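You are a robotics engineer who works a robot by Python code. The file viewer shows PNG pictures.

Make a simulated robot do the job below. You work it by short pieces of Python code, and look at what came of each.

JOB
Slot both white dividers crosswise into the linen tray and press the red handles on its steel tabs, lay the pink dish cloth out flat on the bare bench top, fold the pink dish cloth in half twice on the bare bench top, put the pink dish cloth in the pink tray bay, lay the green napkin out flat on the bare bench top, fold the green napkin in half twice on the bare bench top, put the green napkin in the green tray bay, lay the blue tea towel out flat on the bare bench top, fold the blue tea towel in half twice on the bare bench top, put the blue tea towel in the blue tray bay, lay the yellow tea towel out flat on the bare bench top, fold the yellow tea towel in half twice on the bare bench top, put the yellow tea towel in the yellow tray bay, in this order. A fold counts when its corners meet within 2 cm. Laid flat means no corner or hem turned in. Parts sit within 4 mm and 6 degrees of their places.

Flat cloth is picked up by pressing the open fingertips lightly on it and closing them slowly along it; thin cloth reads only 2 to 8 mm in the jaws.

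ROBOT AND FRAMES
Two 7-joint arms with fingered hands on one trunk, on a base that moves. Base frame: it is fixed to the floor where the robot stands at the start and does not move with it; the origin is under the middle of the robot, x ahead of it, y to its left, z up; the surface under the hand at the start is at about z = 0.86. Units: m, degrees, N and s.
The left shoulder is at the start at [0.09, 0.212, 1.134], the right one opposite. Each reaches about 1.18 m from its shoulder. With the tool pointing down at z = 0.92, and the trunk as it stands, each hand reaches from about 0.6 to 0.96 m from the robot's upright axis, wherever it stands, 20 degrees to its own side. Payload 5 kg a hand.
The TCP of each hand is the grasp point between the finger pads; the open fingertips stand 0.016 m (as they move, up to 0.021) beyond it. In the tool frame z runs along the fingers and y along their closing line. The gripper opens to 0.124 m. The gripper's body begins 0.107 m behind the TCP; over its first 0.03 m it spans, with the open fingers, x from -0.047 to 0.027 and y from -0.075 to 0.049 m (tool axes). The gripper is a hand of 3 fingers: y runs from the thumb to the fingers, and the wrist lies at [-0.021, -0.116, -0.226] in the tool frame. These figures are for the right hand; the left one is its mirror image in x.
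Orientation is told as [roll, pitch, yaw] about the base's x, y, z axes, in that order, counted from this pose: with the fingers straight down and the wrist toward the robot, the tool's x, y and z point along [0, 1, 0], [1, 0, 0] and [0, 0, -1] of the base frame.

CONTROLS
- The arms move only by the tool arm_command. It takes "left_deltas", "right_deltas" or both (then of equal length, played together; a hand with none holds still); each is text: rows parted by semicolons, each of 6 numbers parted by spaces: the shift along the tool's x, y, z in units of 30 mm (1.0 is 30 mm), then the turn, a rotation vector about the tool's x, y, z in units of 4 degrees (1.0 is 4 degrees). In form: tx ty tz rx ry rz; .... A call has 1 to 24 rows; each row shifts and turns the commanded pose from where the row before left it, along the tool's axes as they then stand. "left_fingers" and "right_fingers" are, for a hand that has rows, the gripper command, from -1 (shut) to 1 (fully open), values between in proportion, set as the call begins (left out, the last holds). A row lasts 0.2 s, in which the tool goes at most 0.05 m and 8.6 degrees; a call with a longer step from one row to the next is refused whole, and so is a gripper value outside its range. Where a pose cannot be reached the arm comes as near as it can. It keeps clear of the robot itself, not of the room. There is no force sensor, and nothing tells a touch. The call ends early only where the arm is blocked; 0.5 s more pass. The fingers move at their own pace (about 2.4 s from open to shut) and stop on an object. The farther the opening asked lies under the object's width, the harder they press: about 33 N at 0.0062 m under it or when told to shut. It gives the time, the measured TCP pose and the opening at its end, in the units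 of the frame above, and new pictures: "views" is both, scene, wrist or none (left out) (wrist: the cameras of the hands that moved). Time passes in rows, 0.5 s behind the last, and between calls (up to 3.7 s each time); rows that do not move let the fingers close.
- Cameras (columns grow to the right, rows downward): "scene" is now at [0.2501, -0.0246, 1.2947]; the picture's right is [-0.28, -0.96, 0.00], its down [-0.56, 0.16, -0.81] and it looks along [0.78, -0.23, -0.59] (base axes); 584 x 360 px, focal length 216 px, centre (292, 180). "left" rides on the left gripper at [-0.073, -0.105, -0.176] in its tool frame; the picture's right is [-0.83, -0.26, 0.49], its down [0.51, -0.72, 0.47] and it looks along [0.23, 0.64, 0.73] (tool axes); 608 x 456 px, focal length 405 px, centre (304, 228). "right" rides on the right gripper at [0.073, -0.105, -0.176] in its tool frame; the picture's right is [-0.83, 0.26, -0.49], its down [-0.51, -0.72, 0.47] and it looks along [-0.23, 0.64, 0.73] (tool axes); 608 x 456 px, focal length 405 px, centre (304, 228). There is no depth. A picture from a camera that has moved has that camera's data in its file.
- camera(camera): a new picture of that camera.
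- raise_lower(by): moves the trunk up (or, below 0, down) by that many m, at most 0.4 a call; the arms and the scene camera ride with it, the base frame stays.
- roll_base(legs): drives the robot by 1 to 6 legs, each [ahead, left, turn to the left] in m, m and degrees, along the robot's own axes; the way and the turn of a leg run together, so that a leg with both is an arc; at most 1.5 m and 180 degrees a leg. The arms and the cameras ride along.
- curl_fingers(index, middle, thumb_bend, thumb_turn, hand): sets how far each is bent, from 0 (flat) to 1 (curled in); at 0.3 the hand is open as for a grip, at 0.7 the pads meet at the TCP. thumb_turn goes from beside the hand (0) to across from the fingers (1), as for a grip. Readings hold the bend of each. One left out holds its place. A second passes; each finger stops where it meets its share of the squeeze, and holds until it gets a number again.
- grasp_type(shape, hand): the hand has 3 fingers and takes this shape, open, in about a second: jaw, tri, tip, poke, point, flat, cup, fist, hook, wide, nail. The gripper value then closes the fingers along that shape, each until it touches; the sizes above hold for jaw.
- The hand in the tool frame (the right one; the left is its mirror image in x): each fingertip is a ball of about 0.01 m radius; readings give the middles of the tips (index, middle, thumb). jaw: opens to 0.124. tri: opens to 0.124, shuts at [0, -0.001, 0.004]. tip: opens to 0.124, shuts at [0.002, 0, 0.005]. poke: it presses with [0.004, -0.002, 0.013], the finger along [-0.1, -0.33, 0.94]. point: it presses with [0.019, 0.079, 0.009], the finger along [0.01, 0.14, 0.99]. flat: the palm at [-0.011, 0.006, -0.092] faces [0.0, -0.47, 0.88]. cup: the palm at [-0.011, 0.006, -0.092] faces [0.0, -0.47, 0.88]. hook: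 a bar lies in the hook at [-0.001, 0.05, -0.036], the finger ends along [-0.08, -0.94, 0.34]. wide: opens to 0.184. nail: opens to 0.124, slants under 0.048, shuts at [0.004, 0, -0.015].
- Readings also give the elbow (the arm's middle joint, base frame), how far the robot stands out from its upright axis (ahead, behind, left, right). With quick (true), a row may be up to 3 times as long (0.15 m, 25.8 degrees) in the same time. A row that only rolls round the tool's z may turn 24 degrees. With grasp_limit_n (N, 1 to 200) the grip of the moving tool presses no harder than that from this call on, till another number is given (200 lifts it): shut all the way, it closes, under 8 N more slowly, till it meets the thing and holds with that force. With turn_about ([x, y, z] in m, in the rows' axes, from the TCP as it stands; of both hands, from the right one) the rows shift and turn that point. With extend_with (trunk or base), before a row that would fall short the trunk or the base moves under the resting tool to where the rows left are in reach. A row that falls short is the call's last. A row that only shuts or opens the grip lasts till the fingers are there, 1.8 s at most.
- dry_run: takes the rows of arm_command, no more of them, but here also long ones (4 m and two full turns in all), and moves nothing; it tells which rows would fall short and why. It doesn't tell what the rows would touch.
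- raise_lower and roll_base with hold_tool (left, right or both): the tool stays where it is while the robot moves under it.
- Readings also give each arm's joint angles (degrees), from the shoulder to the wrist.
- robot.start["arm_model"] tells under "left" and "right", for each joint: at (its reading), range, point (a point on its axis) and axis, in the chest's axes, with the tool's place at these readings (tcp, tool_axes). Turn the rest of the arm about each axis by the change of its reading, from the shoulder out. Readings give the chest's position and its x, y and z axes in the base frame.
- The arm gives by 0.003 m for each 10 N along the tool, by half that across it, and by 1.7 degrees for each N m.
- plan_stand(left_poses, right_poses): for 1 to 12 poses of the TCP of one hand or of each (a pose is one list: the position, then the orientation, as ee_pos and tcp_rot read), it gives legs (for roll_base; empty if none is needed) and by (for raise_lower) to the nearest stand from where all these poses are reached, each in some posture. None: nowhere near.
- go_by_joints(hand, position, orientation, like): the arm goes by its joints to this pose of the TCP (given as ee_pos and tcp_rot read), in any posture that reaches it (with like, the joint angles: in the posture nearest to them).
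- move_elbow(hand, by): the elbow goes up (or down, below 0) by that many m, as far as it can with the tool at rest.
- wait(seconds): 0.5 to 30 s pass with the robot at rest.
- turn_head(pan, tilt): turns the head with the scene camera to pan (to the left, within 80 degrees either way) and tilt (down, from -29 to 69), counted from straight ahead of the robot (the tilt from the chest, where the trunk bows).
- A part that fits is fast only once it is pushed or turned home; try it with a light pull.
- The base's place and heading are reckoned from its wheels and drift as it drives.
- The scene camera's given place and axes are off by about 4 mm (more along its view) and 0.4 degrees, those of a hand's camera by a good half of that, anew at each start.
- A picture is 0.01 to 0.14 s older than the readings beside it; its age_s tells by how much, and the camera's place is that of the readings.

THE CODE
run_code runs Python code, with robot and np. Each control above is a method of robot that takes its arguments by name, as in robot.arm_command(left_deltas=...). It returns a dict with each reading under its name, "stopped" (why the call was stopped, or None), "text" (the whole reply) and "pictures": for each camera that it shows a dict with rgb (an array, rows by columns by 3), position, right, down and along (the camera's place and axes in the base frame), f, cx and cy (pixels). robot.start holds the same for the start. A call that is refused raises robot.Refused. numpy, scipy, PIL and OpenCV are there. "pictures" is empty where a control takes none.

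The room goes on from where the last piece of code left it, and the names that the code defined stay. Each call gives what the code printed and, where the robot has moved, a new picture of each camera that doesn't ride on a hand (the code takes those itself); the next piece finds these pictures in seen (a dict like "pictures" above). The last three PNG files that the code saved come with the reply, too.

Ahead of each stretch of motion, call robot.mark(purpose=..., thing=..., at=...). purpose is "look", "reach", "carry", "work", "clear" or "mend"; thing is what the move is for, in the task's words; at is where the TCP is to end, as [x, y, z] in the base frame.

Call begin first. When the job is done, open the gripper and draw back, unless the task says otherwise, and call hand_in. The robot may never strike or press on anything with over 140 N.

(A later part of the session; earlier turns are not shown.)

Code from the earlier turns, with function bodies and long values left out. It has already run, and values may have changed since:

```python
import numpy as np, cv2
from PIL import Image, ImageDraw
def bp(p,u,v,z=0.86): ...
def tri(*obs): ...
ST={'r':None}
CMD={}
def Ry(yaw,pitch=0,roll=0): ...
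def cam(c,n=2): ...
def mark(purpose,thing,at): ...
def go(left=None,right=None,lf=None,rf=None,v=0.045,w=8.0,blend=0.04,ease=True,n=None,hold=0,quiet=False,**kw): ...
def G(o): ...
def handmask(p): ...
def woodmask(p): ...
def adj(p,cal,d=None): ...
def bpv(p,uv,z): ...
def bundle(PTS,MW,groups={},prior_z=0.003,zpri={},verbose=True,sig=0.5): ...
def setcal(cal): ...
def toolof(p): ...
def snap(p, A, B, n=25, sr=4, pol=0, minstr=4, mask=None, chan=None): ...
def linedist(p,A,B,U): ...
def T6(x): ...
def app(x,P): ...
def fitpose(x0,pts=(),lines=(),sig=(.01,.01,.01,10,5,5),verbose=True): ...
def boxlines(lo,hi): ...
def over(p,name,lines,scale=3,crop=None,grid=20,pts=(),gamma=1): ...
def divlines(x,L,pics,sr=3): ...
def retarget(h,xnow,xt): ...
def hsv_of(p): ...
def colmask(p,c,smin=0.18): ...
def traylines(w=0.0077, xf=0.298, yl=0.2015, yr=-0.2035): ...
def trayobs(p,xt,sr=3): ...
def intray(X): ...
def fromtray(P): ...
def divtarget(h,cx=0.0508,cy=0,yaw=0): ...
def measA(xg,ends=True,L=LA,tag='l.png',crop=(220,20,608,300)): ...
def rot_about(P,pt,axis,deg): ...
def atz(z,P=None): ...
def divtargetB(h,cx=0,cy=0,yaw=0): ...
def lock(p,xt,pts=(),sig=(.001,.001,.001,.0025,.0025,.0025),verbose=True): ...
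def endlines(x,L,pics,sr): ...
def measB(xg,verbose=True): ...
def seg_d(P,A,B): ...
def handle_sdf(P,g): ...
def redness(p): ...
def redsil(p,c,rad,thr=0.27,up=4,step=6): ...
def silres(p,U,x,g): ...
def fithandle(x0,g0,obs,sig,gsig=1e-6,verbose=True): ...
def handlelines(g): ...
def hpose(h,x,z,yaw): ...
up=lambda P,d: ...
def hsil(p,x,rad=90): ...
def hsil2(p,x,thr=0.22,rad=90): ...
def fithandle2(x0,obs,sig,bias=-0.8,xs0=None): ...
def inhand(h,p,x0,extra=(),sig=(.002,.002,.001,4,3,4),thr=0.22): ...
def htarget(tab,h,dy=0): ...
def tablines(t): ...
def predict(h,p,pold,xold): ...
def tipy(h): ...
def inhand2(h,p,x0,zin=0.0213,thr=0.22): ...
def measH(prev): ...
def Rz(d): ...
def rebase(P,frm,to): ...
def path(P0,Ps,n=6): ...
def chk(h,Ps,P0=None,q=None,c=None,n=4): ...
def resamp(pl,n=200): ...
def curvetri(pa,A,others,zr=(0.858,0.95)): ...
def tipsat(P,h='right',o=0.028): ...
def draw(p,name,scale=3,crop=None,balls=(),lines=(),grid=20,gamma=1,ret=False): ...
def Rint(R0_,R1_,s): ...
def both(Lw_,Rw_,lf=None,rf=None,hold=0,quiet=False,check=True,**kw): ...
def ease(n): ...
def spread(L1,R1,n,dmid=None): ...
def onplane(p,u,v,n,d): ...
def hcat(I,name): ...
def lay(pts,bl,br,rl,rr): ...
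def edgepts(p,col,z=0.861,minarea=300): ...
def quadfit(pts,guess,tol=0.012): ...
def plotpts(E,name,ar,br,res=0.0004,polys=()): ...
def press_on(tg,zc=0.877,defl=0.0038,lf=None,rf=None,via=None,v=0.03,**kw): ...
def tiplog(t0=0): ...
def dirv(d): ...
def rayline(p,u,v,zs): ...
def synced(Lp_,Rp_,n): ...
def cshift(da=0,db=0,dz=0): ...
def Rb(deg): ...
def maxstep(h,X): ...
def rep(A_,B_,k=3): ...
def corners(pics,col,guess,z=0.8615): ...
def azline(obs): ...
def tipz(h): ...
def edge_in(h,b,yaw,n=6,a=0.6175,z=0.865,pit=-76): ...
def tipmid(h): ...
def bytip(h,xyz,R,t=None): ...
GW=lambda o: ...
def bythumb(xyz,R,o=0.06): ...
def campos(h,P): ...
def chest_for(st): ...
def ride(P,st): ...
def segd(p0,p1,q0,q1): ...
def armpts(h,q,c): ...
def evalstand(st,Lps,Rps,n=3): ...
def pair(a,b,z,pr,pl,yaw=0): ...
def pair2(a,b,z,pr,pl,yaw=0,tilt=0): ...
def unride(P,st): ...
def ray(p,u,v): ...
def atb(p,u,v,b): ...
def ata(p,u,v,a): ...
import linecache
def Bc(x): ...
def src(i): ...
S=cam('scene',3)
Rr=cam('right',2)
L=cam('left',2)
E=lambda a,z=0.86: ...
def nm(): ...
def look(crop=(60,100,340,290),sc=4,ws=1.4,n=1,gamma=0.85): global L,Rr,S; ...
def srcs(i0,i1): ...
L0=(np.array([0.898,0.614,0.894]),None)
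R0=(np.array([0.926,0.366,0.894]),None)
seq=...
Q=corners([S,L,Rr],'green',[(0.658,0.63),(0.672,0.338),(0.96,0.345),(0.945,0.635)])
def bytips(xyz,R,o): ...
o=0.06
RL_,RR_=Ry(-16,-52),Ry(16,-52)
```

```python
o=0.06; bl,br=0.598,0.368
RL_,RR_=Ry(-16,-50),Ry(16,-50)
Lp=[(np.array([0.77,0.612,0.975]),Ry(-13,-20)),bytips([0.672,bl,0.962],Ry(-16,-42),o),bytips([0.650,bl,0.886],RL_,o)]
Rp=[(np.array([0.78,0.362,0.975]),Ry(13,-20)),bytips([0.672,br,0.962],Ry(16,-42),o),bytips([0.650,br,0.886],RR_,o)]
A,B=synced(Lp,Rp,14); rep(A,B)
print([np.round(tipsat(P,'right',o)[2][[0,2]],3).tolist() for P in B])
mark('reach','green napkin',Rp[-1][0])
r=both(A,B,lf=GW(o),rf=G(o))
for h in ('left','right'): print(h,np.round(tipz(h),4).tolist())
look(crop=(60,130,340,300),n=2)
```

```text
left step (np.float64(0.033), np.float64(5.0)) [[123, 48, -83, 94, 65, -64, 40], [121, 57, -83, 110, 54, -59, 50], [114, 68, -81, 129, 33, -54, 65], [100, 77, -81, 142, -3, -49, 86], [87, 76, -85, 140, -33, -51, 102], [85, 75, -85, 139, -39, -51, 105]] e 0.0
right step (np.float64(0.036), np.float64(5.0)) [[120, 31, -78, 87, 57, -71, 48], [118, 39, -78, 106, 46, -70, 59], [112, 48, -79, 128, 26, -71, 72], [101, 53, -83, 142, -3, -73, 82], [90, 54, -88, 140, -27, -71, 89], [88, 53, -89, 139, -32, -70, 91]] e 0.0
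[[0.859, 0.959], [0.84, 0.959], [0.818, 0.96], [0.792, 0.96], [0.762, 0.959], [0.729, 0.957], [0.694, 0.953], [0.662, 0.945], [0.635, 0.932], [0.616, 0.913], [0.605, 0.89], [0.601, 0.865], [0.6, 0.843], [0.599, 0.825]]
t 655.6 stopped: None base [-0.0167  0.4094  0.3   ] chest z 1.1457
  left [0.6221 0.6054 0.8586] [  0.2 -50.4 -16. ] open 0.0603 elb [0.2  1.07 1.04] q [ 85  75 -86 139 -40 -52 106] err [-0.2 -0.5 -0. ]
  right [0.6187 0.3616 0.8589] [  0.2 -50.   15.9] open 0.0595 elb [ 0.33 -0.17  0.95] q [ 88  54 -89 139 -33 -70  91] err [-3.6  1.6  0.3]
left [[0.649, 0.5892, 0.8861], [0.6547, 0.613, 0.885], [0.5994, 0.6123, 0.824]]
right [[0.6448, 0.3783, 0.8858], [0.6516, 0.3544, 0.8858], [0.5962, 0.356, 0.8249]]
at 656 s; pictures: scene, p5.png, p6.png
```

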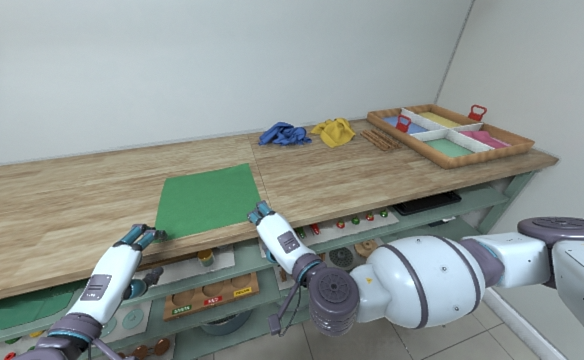

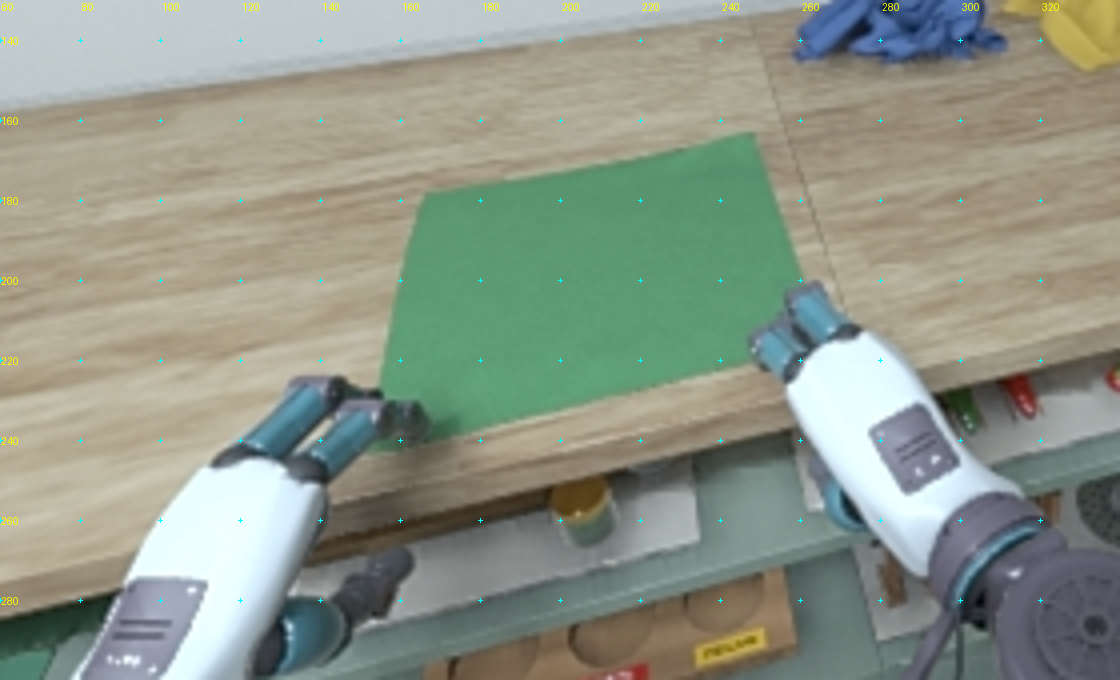

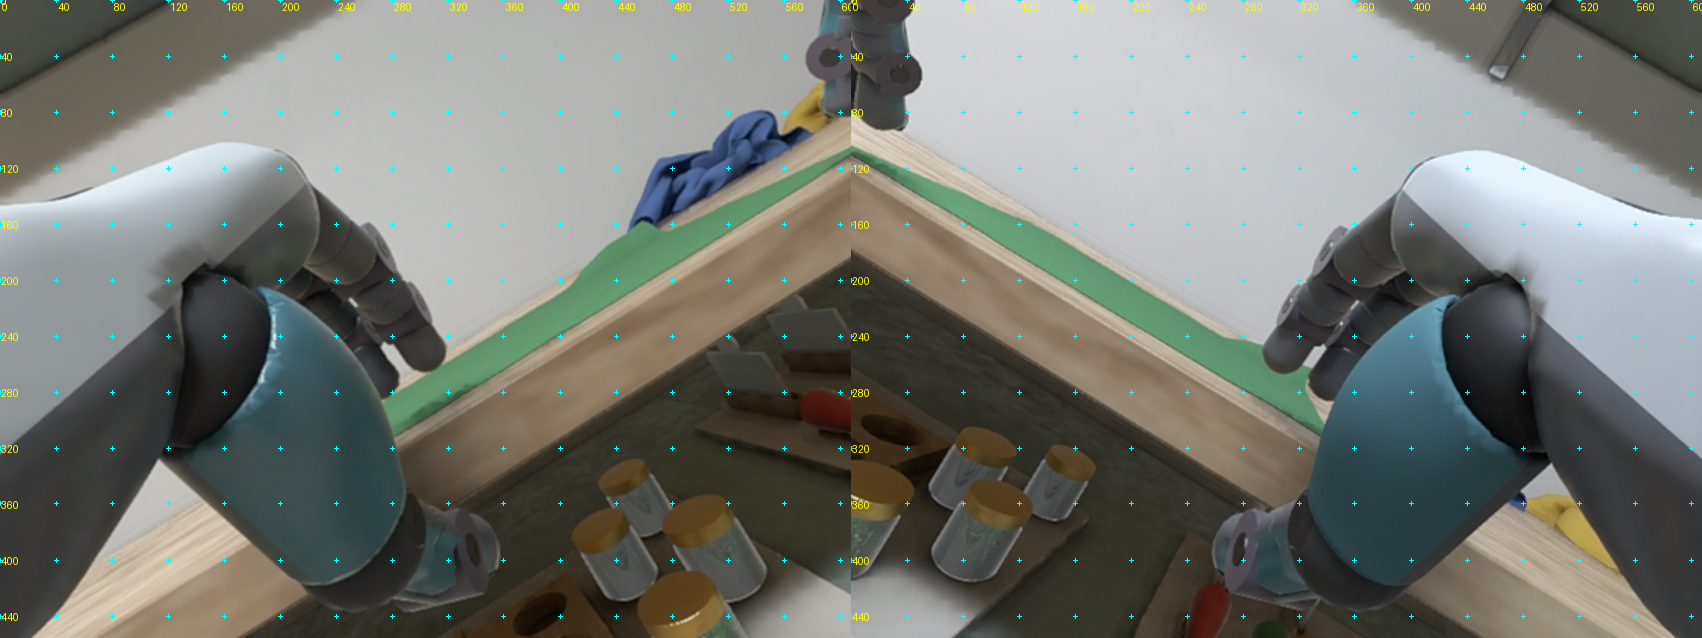

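```python
S=cam('scene',6); L=cam('left',3); Rr=cam('right',3)
FH=[[(0.952,0.64,0.862),(0.958,0.347,0.862),(0.6706,0.338,0.862)],[(0.958,0.347,0.862),(0.958,0.347,0.872)],[(0.957,0.40,0.862),(0.957,0.40,0.872)]]
I1=draw(L,None,scale=6,crop=(370,130,510,230),gamma=0.8,grid=20,ret=True,lines=FH)
I2=draw(Rr,None,scale=6,crop=(220,205,360,305),gamma=0.8,grid=20,ret=True,lines=FH)
hcat([I1,I2],nm())
draw(S,nm(),scale=14,crop=(205,150,270,190),grid=10,gamma=0.8,lines=FH[:1])
```

```text
at 656 s; pictures: p7.png, p8.png
```

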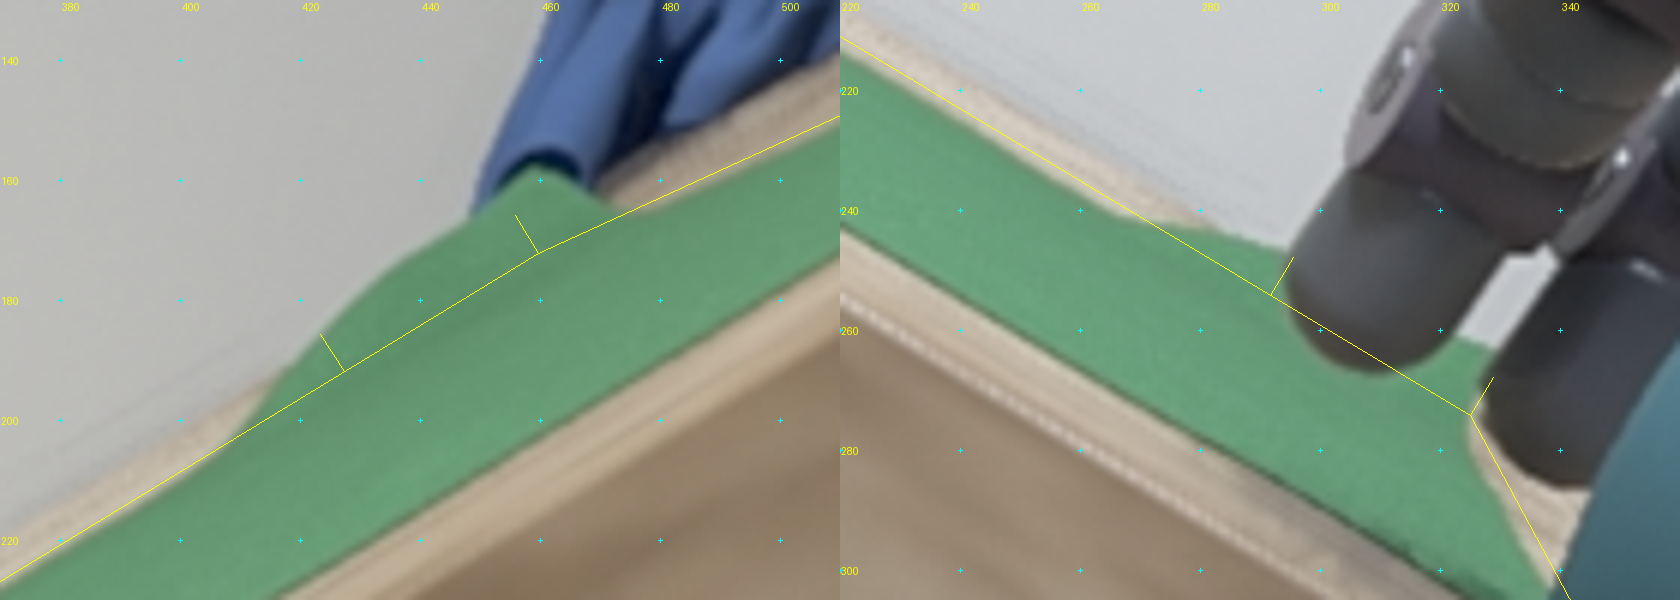

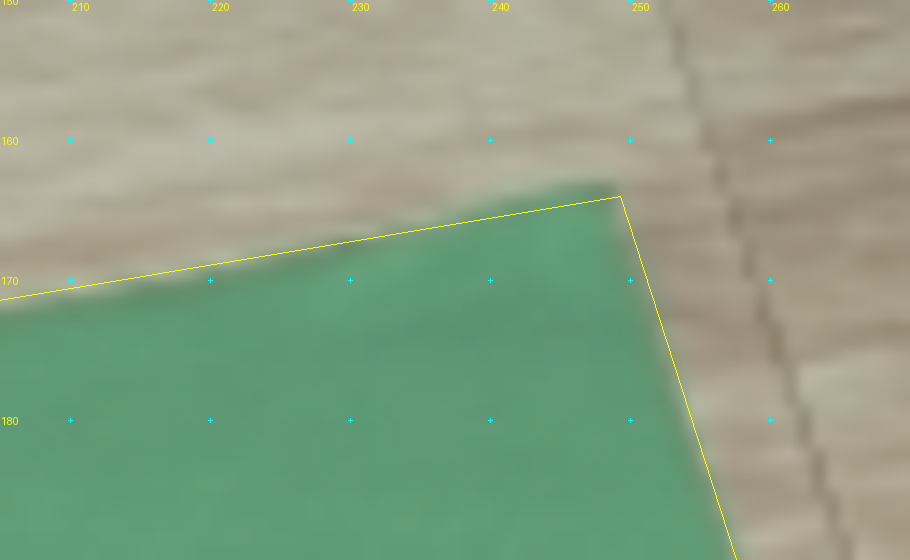

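```python
im=Image.open('p4.png'); x0=851
I1=im.crop((x0+int(170*1.4),int(240*1.4),x0+int(310*1.4),int(400*1.4))).resize((196*5,224*5),Image.BICUBIC)
I2=im.crop((int(500*1.4),int(50*1.4),851,int(190*1.4))).resize((151*5,196*5),Image.BICUBIC)
hcat([I1,I2],nm())
print('corner',tri((S,248.7,162.8),(L,460,157)))
print('hem'); _=curvetri(S,[(225,169),(230,167.3),(235,165.8),(240,164.3),(245,163.2)],[(L,[(408,203),(416,192),(426,182),(437,173),(448,166),(456,159),(460,157)])],(0.85,0.9))
```

```text
corner (array([0.9338, 0.3486, 0.8811]), [array([0.4, 0.3]), array([-1.4,  0. ])])
hem
(225, 169) [0.944 0.437 0.865] 3.7
(230, 167.3) [0.942 0.419 0.87 ] 0.3
(235, 165.8) [0.94  0.4   0.875] 0.2
(240, 164.3) [0.941 0.382 0.877] 0.2
(245, 163.2) [0.942 0.363 0.878] 0.2
at 656 s; pictures: p9.png
```

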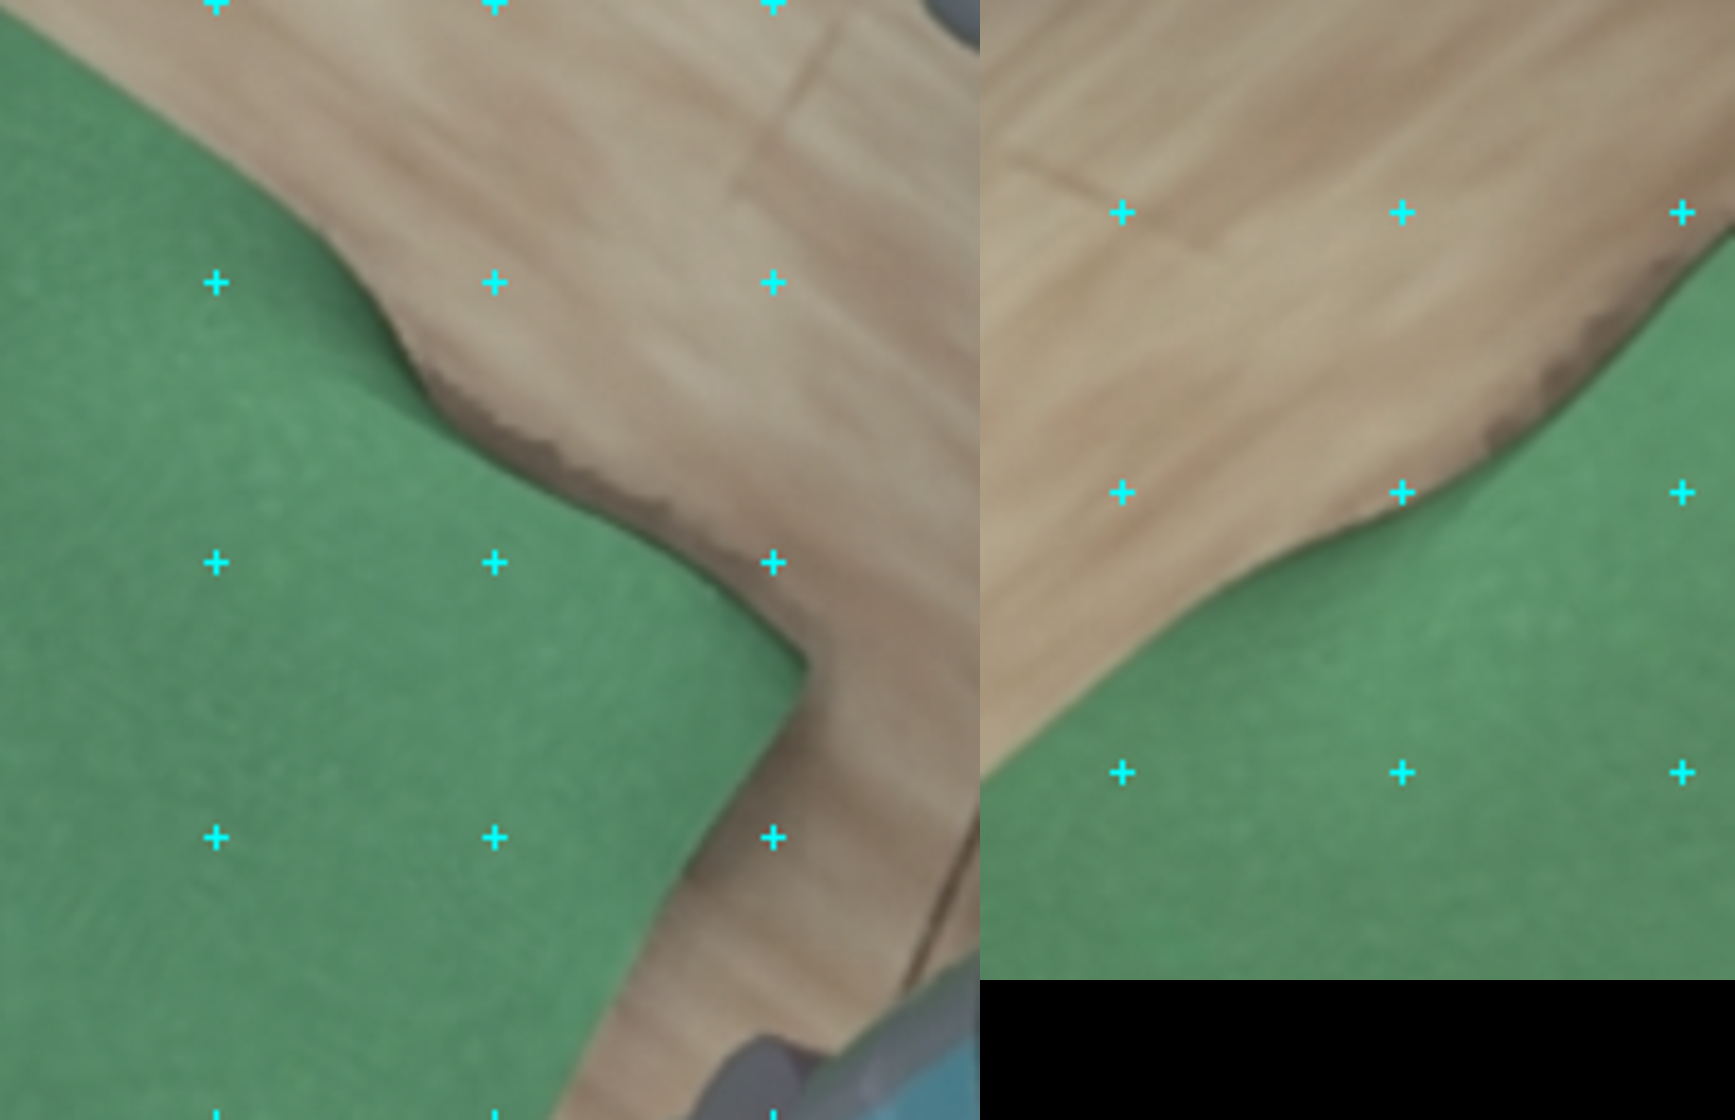

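```python
mark('work','green napkin',[0.64,0.36,0.84])
def dragrows(h,b,a0,a1,zp,n,p0=-50,p1=-50,yw=16,o=0.06):
    s_=-1 if h=='left' else 1
    return [bytips([a0+(a1-a0)*s,b,zp],Ry(s_*yw,p0+(p1-p0)*s),o) for s in ease(n)]
def inrows(h,b,a1,zp,pit=-50,yw=16,o=0.06):
    s_=-1 if h=='left' else 1; a0=0.650
    return [bytips([a0+(a1-a0)*f,b,z],Ry(s_*yw,pit),o) for f,z in [(0.2,0.881),(0.5,0.879),(0.85,0.878),(1,0.875),(1,zp+0.001),(1,zp)]]
A=inrows('left',0.598,0.692,0.8665)+dragrows('left',0.598,0.692,0.670,0.8665,4)
B=inrows('right',0.367,0.706,0.8675)+dragrows('right',0.367,0.706,0.671,0.8675,4)
rep(A,B)
r=both(A,B)
for h in ('left','right'): print(h,np.round(tipz(h),4).tolist())
look(crop=(60,130,340,300),n=2)
```

```text
left step (np.float64(0.015), np.float64(0.0)) [[85, 74, -86, 138, -39, -51, 106], [87, 72, -85, 133, -38, -49, 106], [86, 72, -86, 133, -40, -49, 107], [85, 73, -86, 135, -41, -51, 107], [85, 73, -86, 135, -41, -51, 107]] e 0.0002
right step (np.float64(0.02), np.float64(0.0)) [[88, 53, -89, 137, -32, -69, 92], [90, 52, -88, 132, -31, -65, 93], [89, 52, -88, 132, -32, -65, 94], [87, 53, -89, 135, -34, -67, 93], [87, 53, -89, 135, -34, -67, 93]] e 0.0002
t 658.1 stopped: None base [-0.0167  0.4094  0.3   ] chest z 1.145
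  left [0.6435 0.6076 0.8428] [  0.3 -50.5 -16.1] open 0.0603 elb [0.21 1.07 1.02] q [ 84  73 -85 135 -41 -50 107] err [1.2 1.7 3.7]
  right [0.6417 0.3609 0.8414] [  0.2 -50.1  16. ] open 0.0603 elb [ 0.33 -0.16  0.95] q [ 88  53 -89 135 -33 -68  93] err [-1.6  1.8  1.3]
left [[0.6703, 0.5914, 0.8703], [0.6752, 0.6139, 0.8704], [0.6209, 0.6145, 0.8082]]
right [[0.6677, 0.3775, 0.8683], [0.6746, 0.3537, 0.8684], [0.6192, 0.3552, 0.8073]]
at 658 s; pictures: scene, p10.png, p11.png
```

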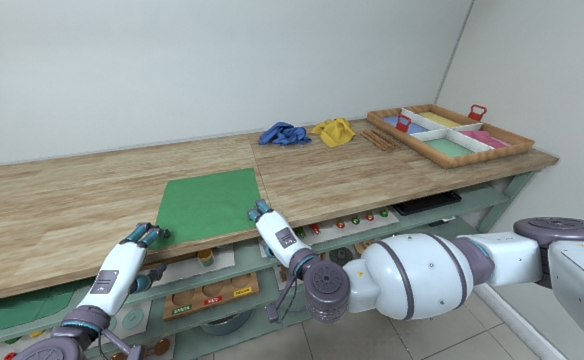

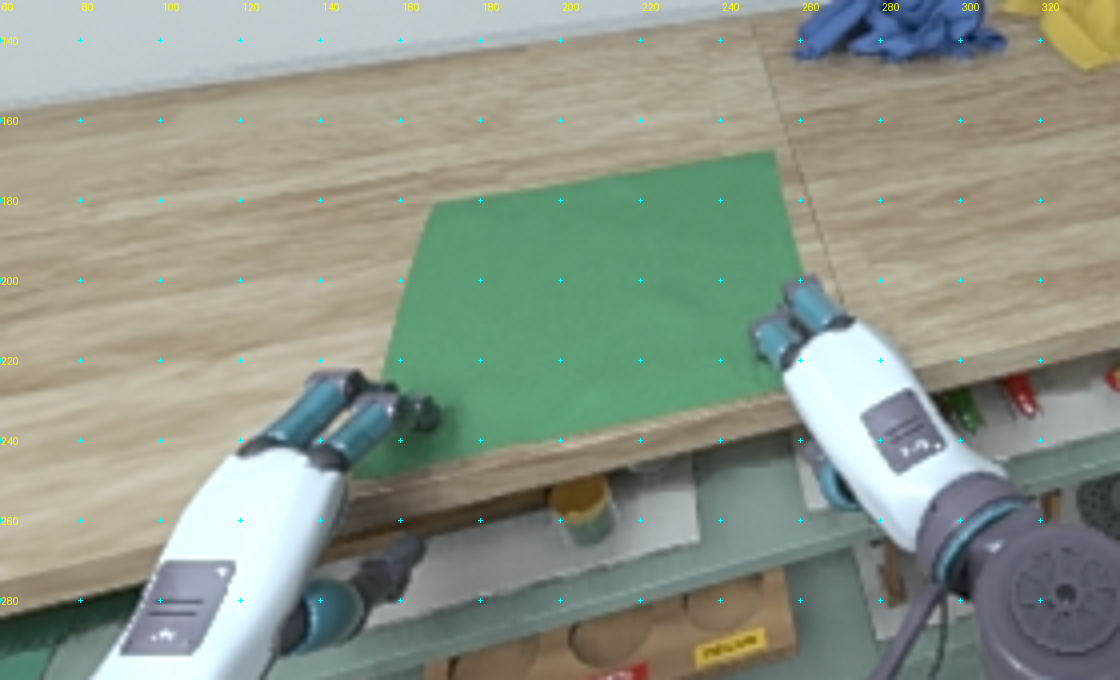

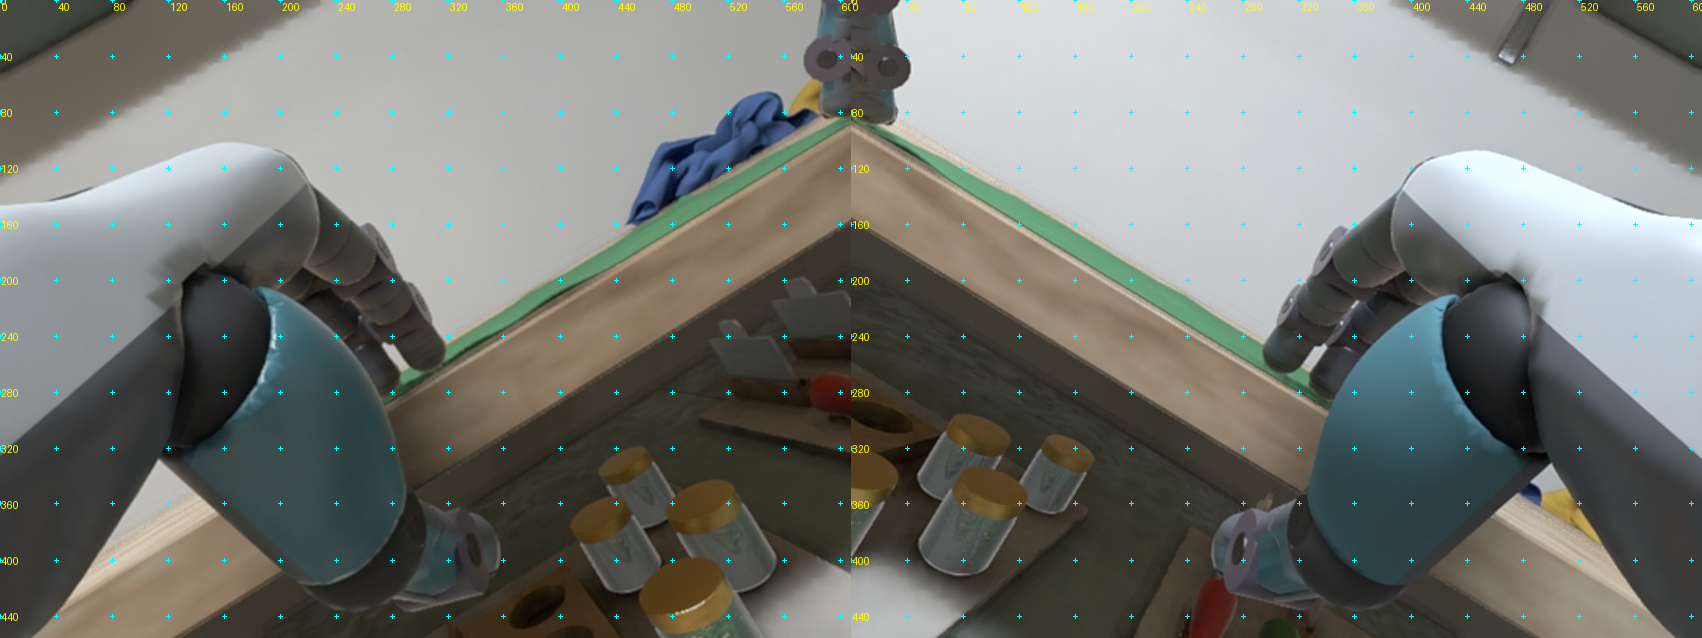

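```python
mark('clear','green napkin',[0.64,0.36,0.853])
A=[bytips([0.670-0.002*f,0.598,z],Ry(-16,-50),0.06) for f,z in [(0,0.872),(0.6,0.879),(1,0.881)]]
B=[bytips([0.671-0.002*f,0.367,z],Ry(16,-50),0.06) for f,z in [(0,0.872),(0.6,0.879),(1,0.881)]]
r=both(A,B,hold=2)
S=cam('scene',6); L=cam('left',2); Rr=cam('right',2)
Q=corners([S],'green',[(0.634,0.628),(0.636,0.336),(0.93,0.335),(0.93,0.628)])
draw(S,nm(),scale=8,crop=(135,155,290,265),grid=10,gamma=0.8)
EL=[[(0.63,0.25,0.86),(0.63,0.7,0.86)],[(0.63,0.25,0.8315),(0.63,0.7,0.8315)]]
hcat([draw(L,None,scale=2.6,crop=(260,70,608,380),gamma=0.8,grid=0,ret=True,lines=EL),draw(Rr,None,scale=2.6,crop=(0,70,348,380),gamma=0.8,grid=0,ret=True,lines=EL)],nm())
```

```text
t 659.3 stopped: None base [-0.0167  0.4094  0.3   ] chest z 1.1449
  left [0.6409 0.6085 0.8535] [  0.2 -50.1 -16. ] open 0.0592 elb [0.2  1.07 1.03] q [ 85  74 -84 136 -39 -50 105] err [ 0.7  2.6 -0.1]
  right [0.6405 0.3617 0.8547] [  0.1 -49.8  16. ] open 0.0598 elb [ 0.33 -0.16  0.95] q [ 88  53 -88 137 -31 -68  92] err [-0.8  2.6  1.1]
[[0.635, 0.6298], [0.6345, 0.3415], [0.9267, 0.3372], [0.9269, 0.6292]] [np.int64(104), np.int64(26), np.int64(81), np.int64(41)] sides [0.288 0.292 0.292 0.292]
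at 659 s; pictures: scene, p12.png, p13.png
```

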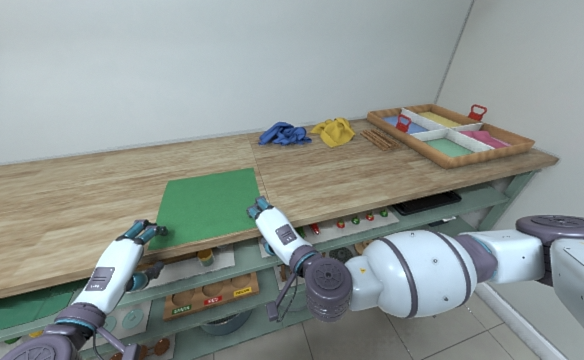

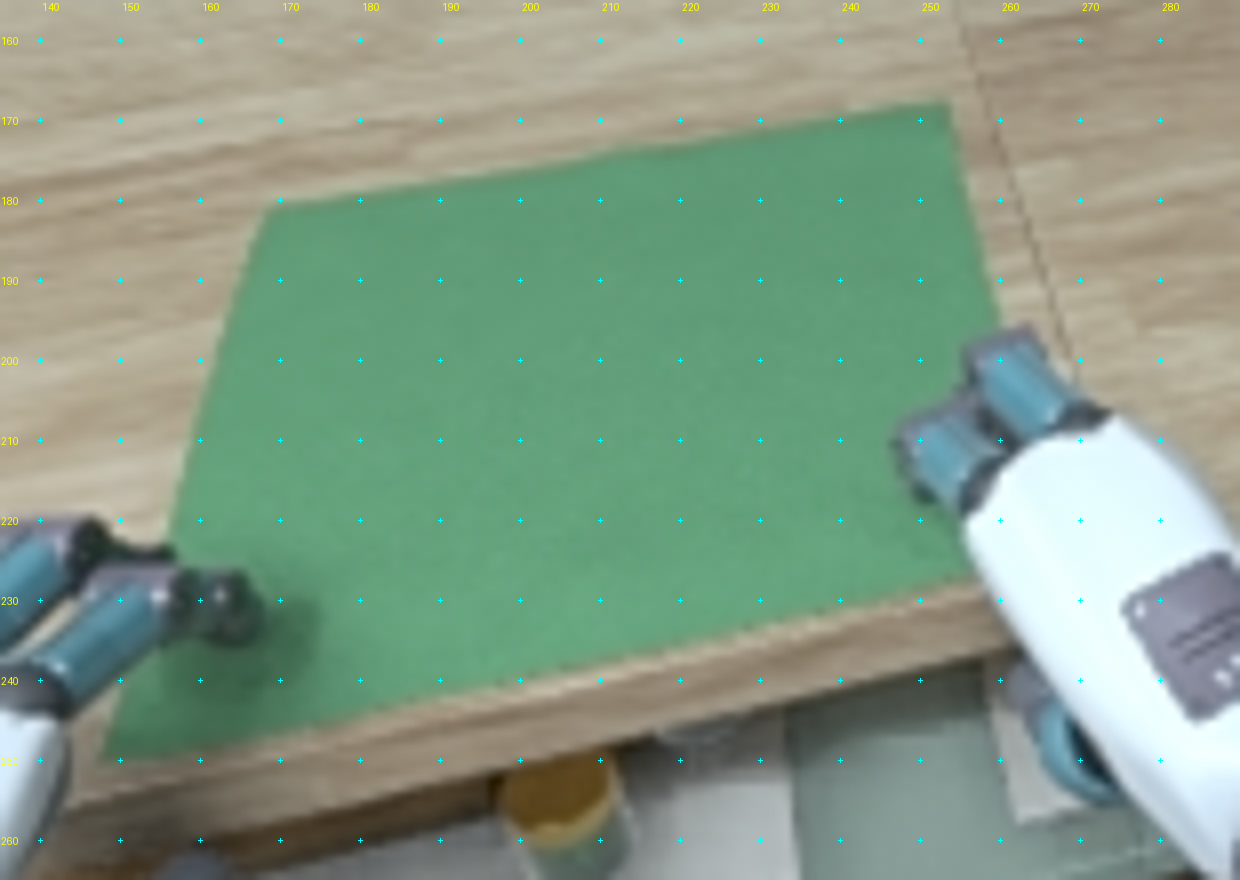

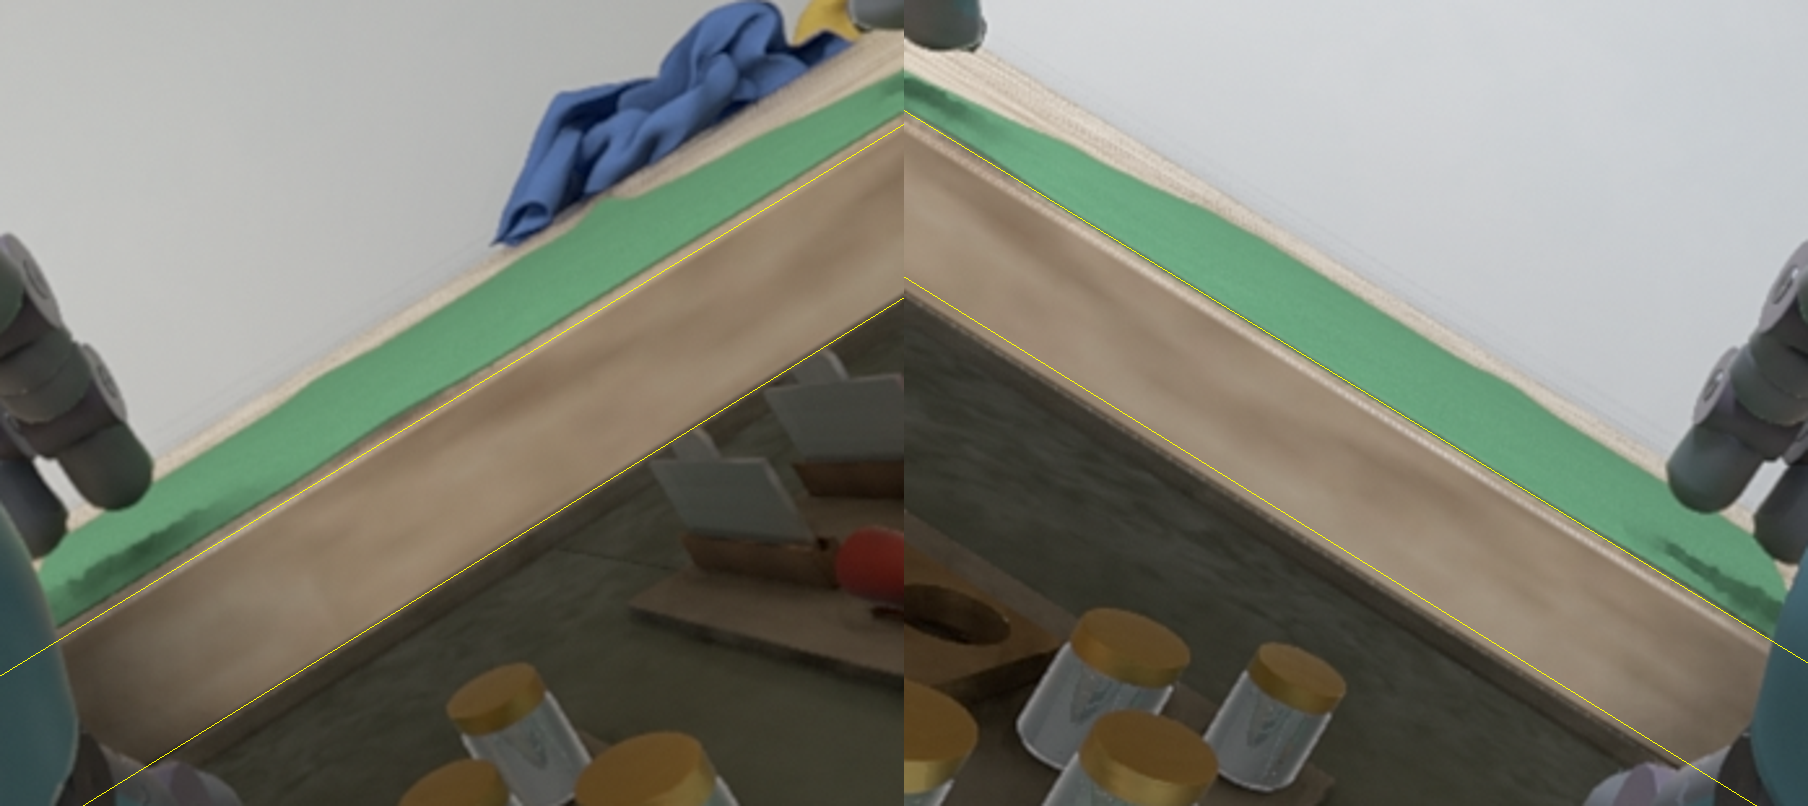

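```python
mark('work','green napkin',[0.617,0.36,0.84])
A=[bytips([0.668,0.598,z],Ry(-16,-50),0.06) for z in (0.872,0.8665)]+dragrows('left',0.598,0.668,0.642,0.8665,4,-50,-55)
B=[bytips([0.669,0.367,z],Ry(16,-50),0.06) for z in (0.872,0.867)]+dragrows('right',0.367,0.669,0.643,0.867,4,-50,-55)
r=both(A,B)
for h in ('left','right'): print(h,np.round(tipz(h),4).tolist())
S=cam('scene',3); L=cam('left',2); Rr=cam('right',2)
draw(S,nm(),scale=7,crop=(125,155,290,275),grid=10,gamma=0.8)
hcat([draw(L,None,scale=2.6,crop=(260,70,608,420),gamma=0.8,grid=20,ret=True,lines=EL),draw(Rr,None,scale=2.6,crop=(0,70,348,420),gamma=0.8,grid=20,ret=True,lines=EL)],nm())
Q=corners([S],'green',[(0.61,0.628),(0.61,0.336),(0.90,0.335),(0.90,0.628)])
```

```text
t 661.0 stopped: None base [-0.0167  0.4094  0.3   ] chest z 1.1466
  left [0.6154 0.607  0.8385] [ -0.3 -55.7 -15.7] open 0.0612 elb [0.19 1.07 1.02] q [ 78  74 -85 136 -53 -54 113] err [-1.3  1.7  1.8]
  right [0.6158 0.3605 0.8397] [ -0.3 -55.3  16.4] open 0.0604 elb [ 0.31 -0.16  0.93] q [ 83  53 -90 136 -45 -69  95] err [-1.9  0.7  2.5]
left [[0.6383, 0.5926, 0.8687], [0.6456, 0.6155, 0.869], [0.5959, 0.6127, 0.8019]]
right [[0.6398, 0.3759, 0.8694], [0.6462, 0.3539, 0.8707], [0.5964, 0.3555, 0.8037]]
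[[0.6015, 0.6274], [0.5894, 0.3394], [0.9031, 0.3411], [0.8975, 0.6321]] [np.int64(51), np.int64(34), np.int64(83), np.int64(47)] sides [0.288 0.314 0.291 0.296]
at 662 s; pictures: scene, p14.png, p15.png
```

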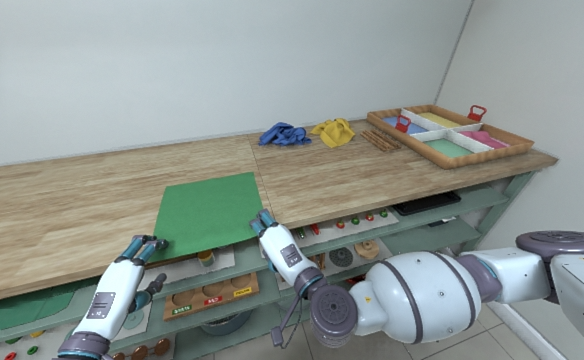

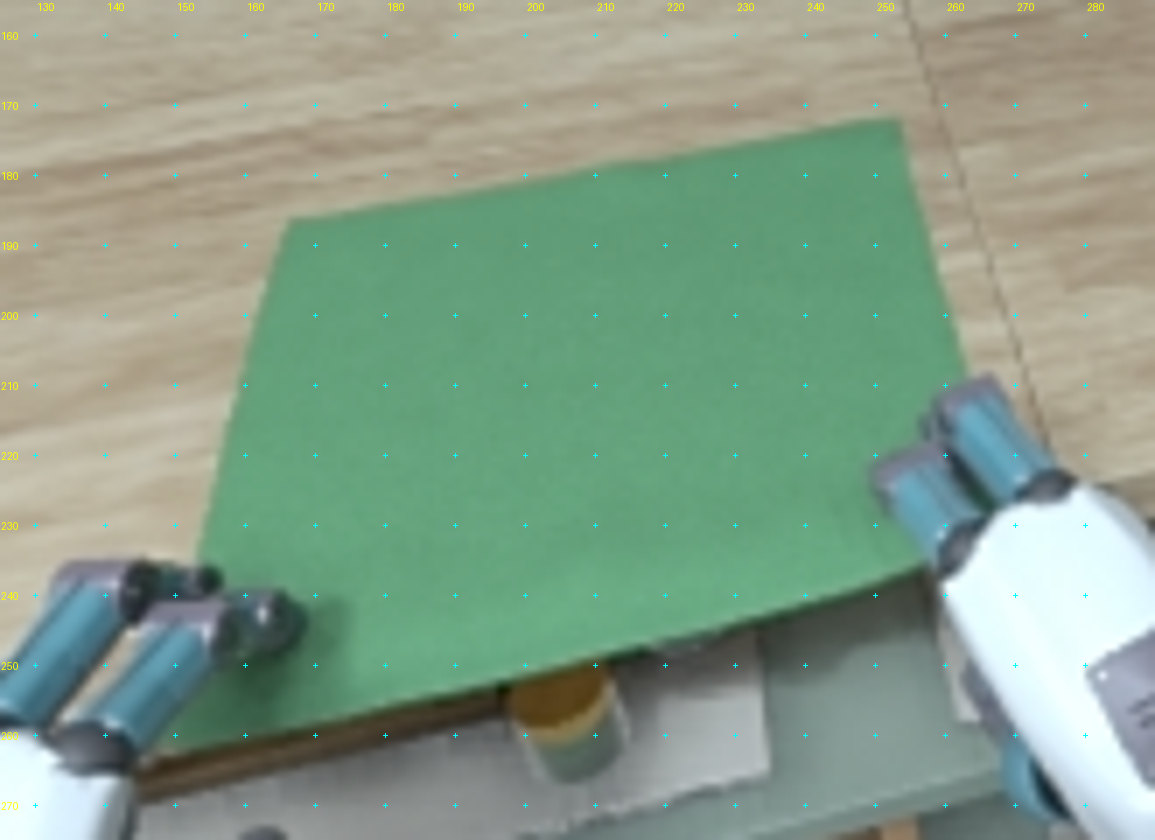

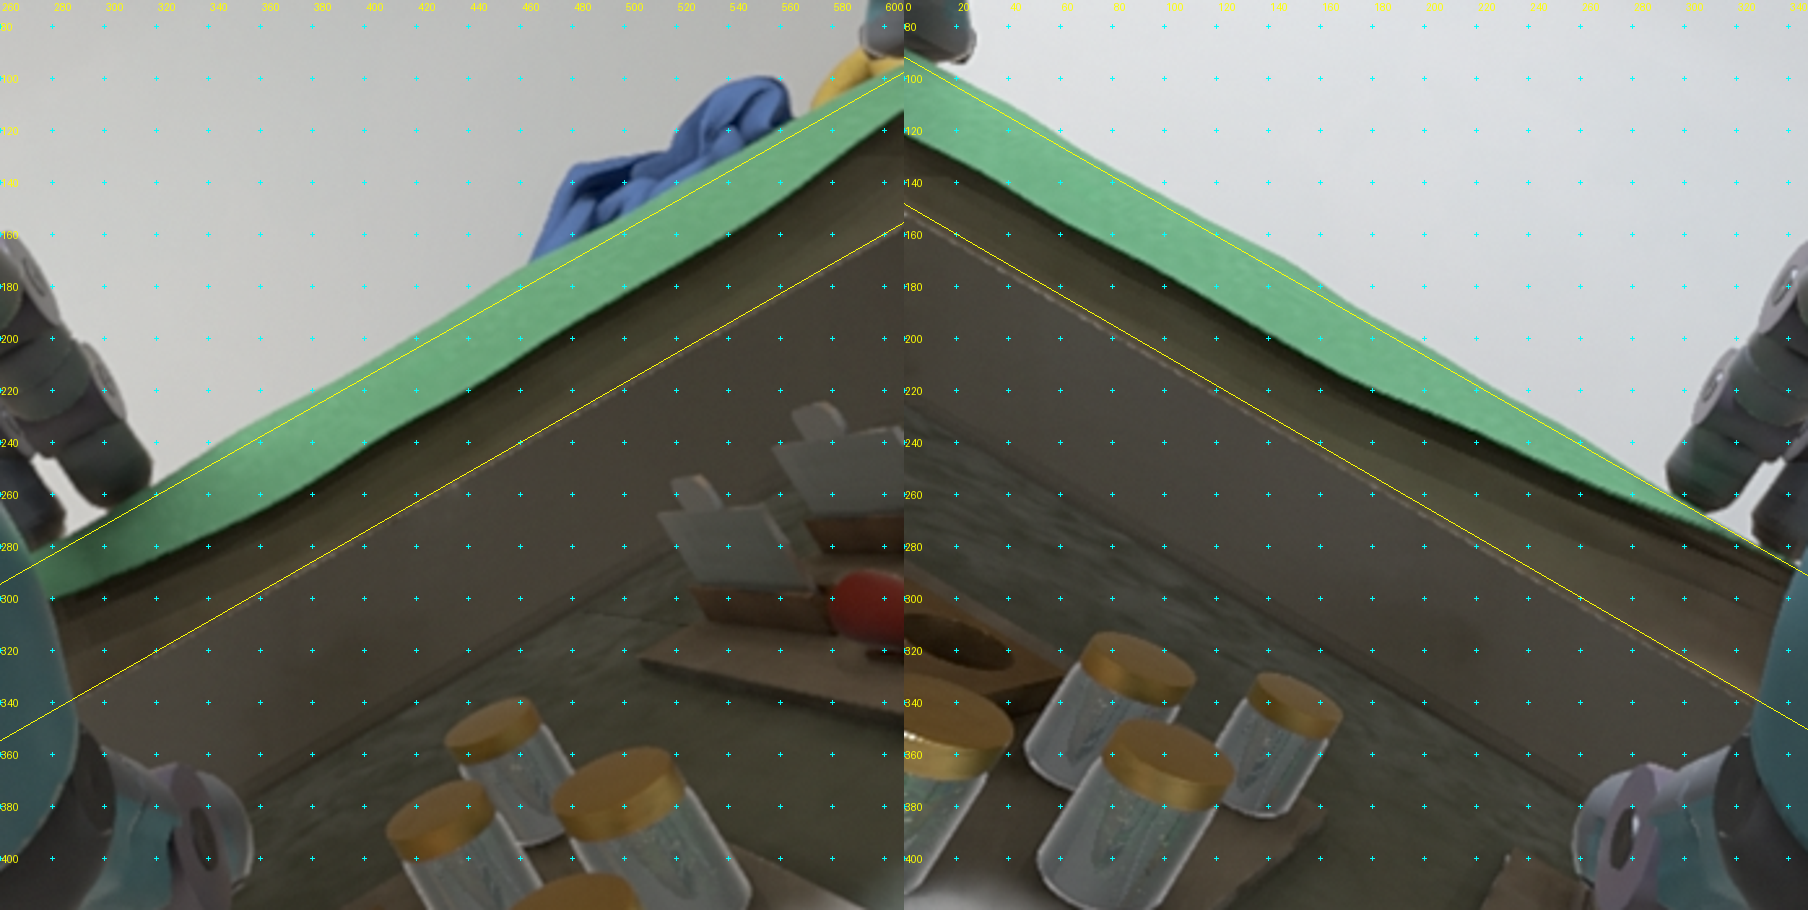

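```python
mark('reach','green napkin',[0.637,0.364,0.90])
RLs,RRs=Ry(-16,-58),Ry(16,-58)
seq=[(0.601,0.808),(0.610,0.818),(0.6155,0.830),(0.617,0.844),(0.617,0.857),(0.617,0.866),(0.617,0.869)]
A=[bythumb([a+0.001,0.611,z+0.001],RLs) for a,z in seq]; B=[bythumb([a+0.0015,0.356,z],RRs) for a,z in seq]
rep(A,B)
r=both(A,B,quiet=True)
for h in ('left','right'): print(h,np.round(tipz(h),4).tolist())
L=cam('left',1); Rr=cam('right',1)
hcat([draw(L,None,scale=2.6,crop=(220,190,560,456),gamma=0.8,grid=0,ret=True),draw(Rr,None,scale=2.6,crop=(48,190,388,456),gamma=0.8,grid=0,ret=True)],nm())
```

```text
left step (np.float64(0.014), np.float64(3.0)) [[78, 73, -85, 135, -56, -55, 114], [81, 74, -83, 137, -50, -53, 112], [83, 75, -82, 139, -46, -52, 109], [83, 75, -82, 139, -46, -52, 109]] e 0.0002
right step (np.float64(0.014), np.float64(3.0)) [[82, 53, -90, 135, -48, -69, 97], [86, 53, -88, 137, -42, -68, 95], [88, 53, -87, 139, -39, -69, 93], [88, 53, -87, 139, -39, -69, 93]] e 0.0002
left [[0.6578, 0.5925, 0.9379], [0.6648, 0.6159, 0.9393], [0.6181, 0.6131, 0.8705]]
right [[0.6546, 0.3775, 0.9352], [0.6611, 0.3536, 0.9355], [0.615, 0.3574, 0.8683]]
at 663 s; pictures: scene, p16.png
```

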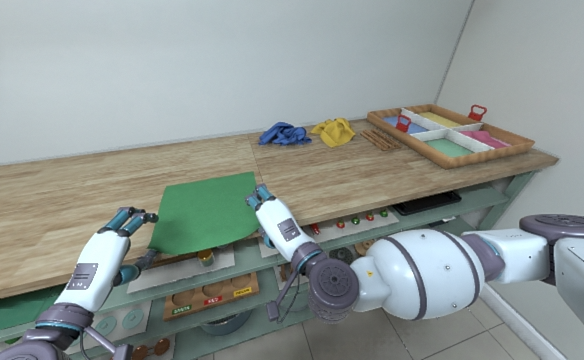

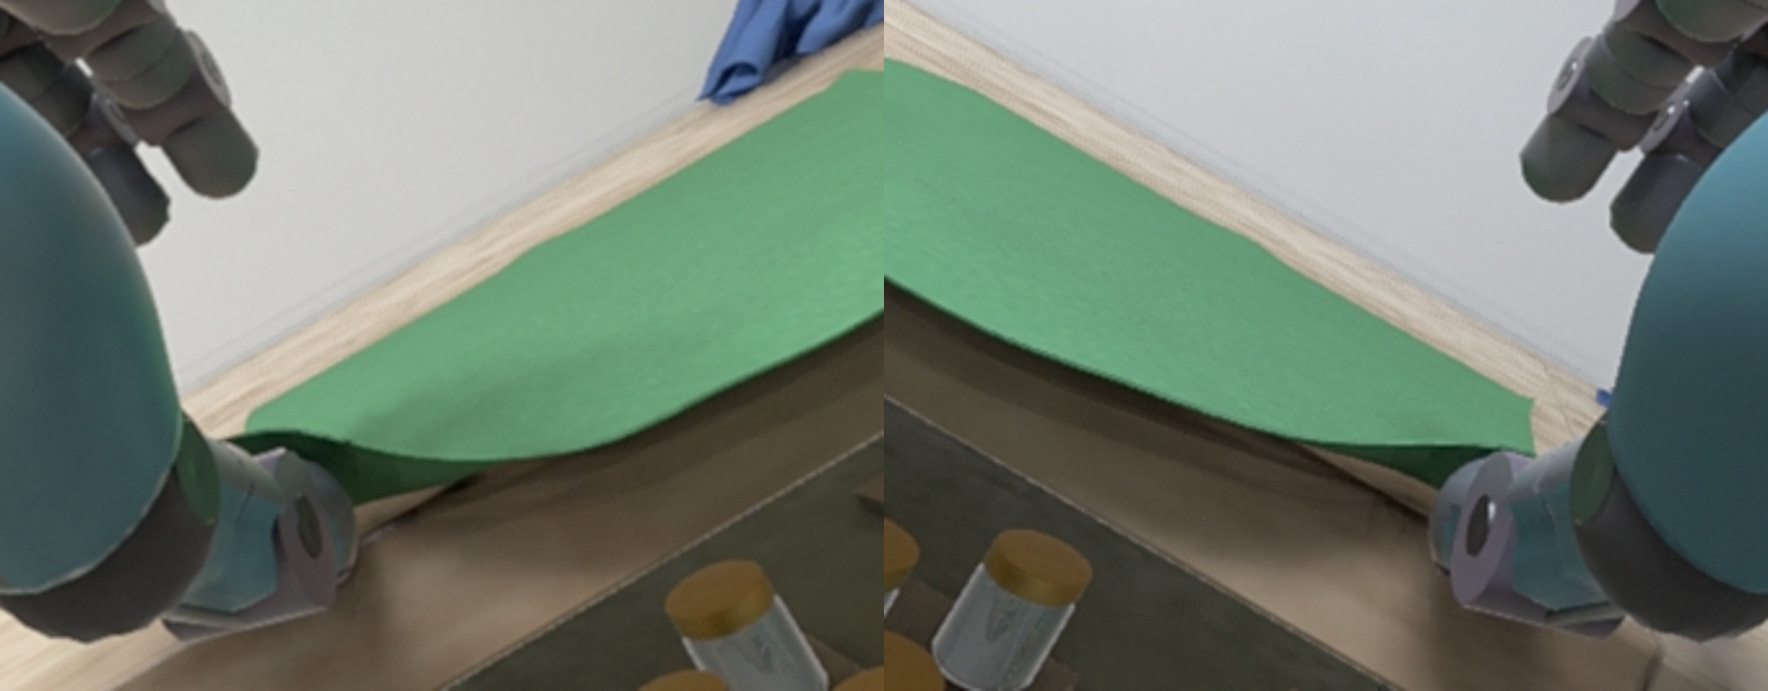

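```python
L0,R0=CMD['left'],CMD['right']
r=both([(L0[0]+[0,0,0.001],L0[1])],[(R0[0]+[0.001,0.001,0.002],R0[1])],lf=-1,rf=-1,hold=7,grasp_limit_n=12)
for h in ('left','right'): print(h,np.round(tipz(h),4).tolist(),ST['r'][h+'_bend'])
S=cam('scene',3); L=cam('left',2); Rr=cam('right',2)
draw(S,nm(),scale=7,crop=(125,155,290,275),grid=10,gamma=0.8)
hcat([draw(L,None,scale=2.6,crop=(220,130,560,420),gamma=0.8,grid=20,ret=True),draw(Rr,None,scale=2.6,crop=(48,130,388,420),gamma=0.8,grid=20,ret=True)],nm())
```

```text
t 665.5 stopped: None base [-0.0167  0.4094  0.3   ] chest z 1.1445
  left [0.6355 0.6065 0.9079] [ -0.1 -58.3 -15.8] open 0.0068 elb [0.2  1.08 1.04] q [ 85  75 -83 139 -46 -53 110] err [-1.   0.8  0.5]
  right [0.6348 0.3629 0.9071] [  0.1 -57.8  16.1] open 0.0044 elb [ 0.33 -0.16  0.95] q [ 88  53 -87 139 -38 -70  93] err [-3.1  0.6 -0.3]
left [[0.6444, 0.5962, 0.9163], [0.6501, 0.6193, 0.9145], [0.6309, 0.6077, 0.8932]] [0.67, 0.69, 0.68, 1.0]
right [[0.6416, 0.3735, 0.9134], [0.649, 0.3503, 0.9143], [0.6304, 0.3615, 0.8924]] [0.69, 0.69, 0.68, 1.0]
at 669 s; pictures: scene, p17.png, p18.png
```

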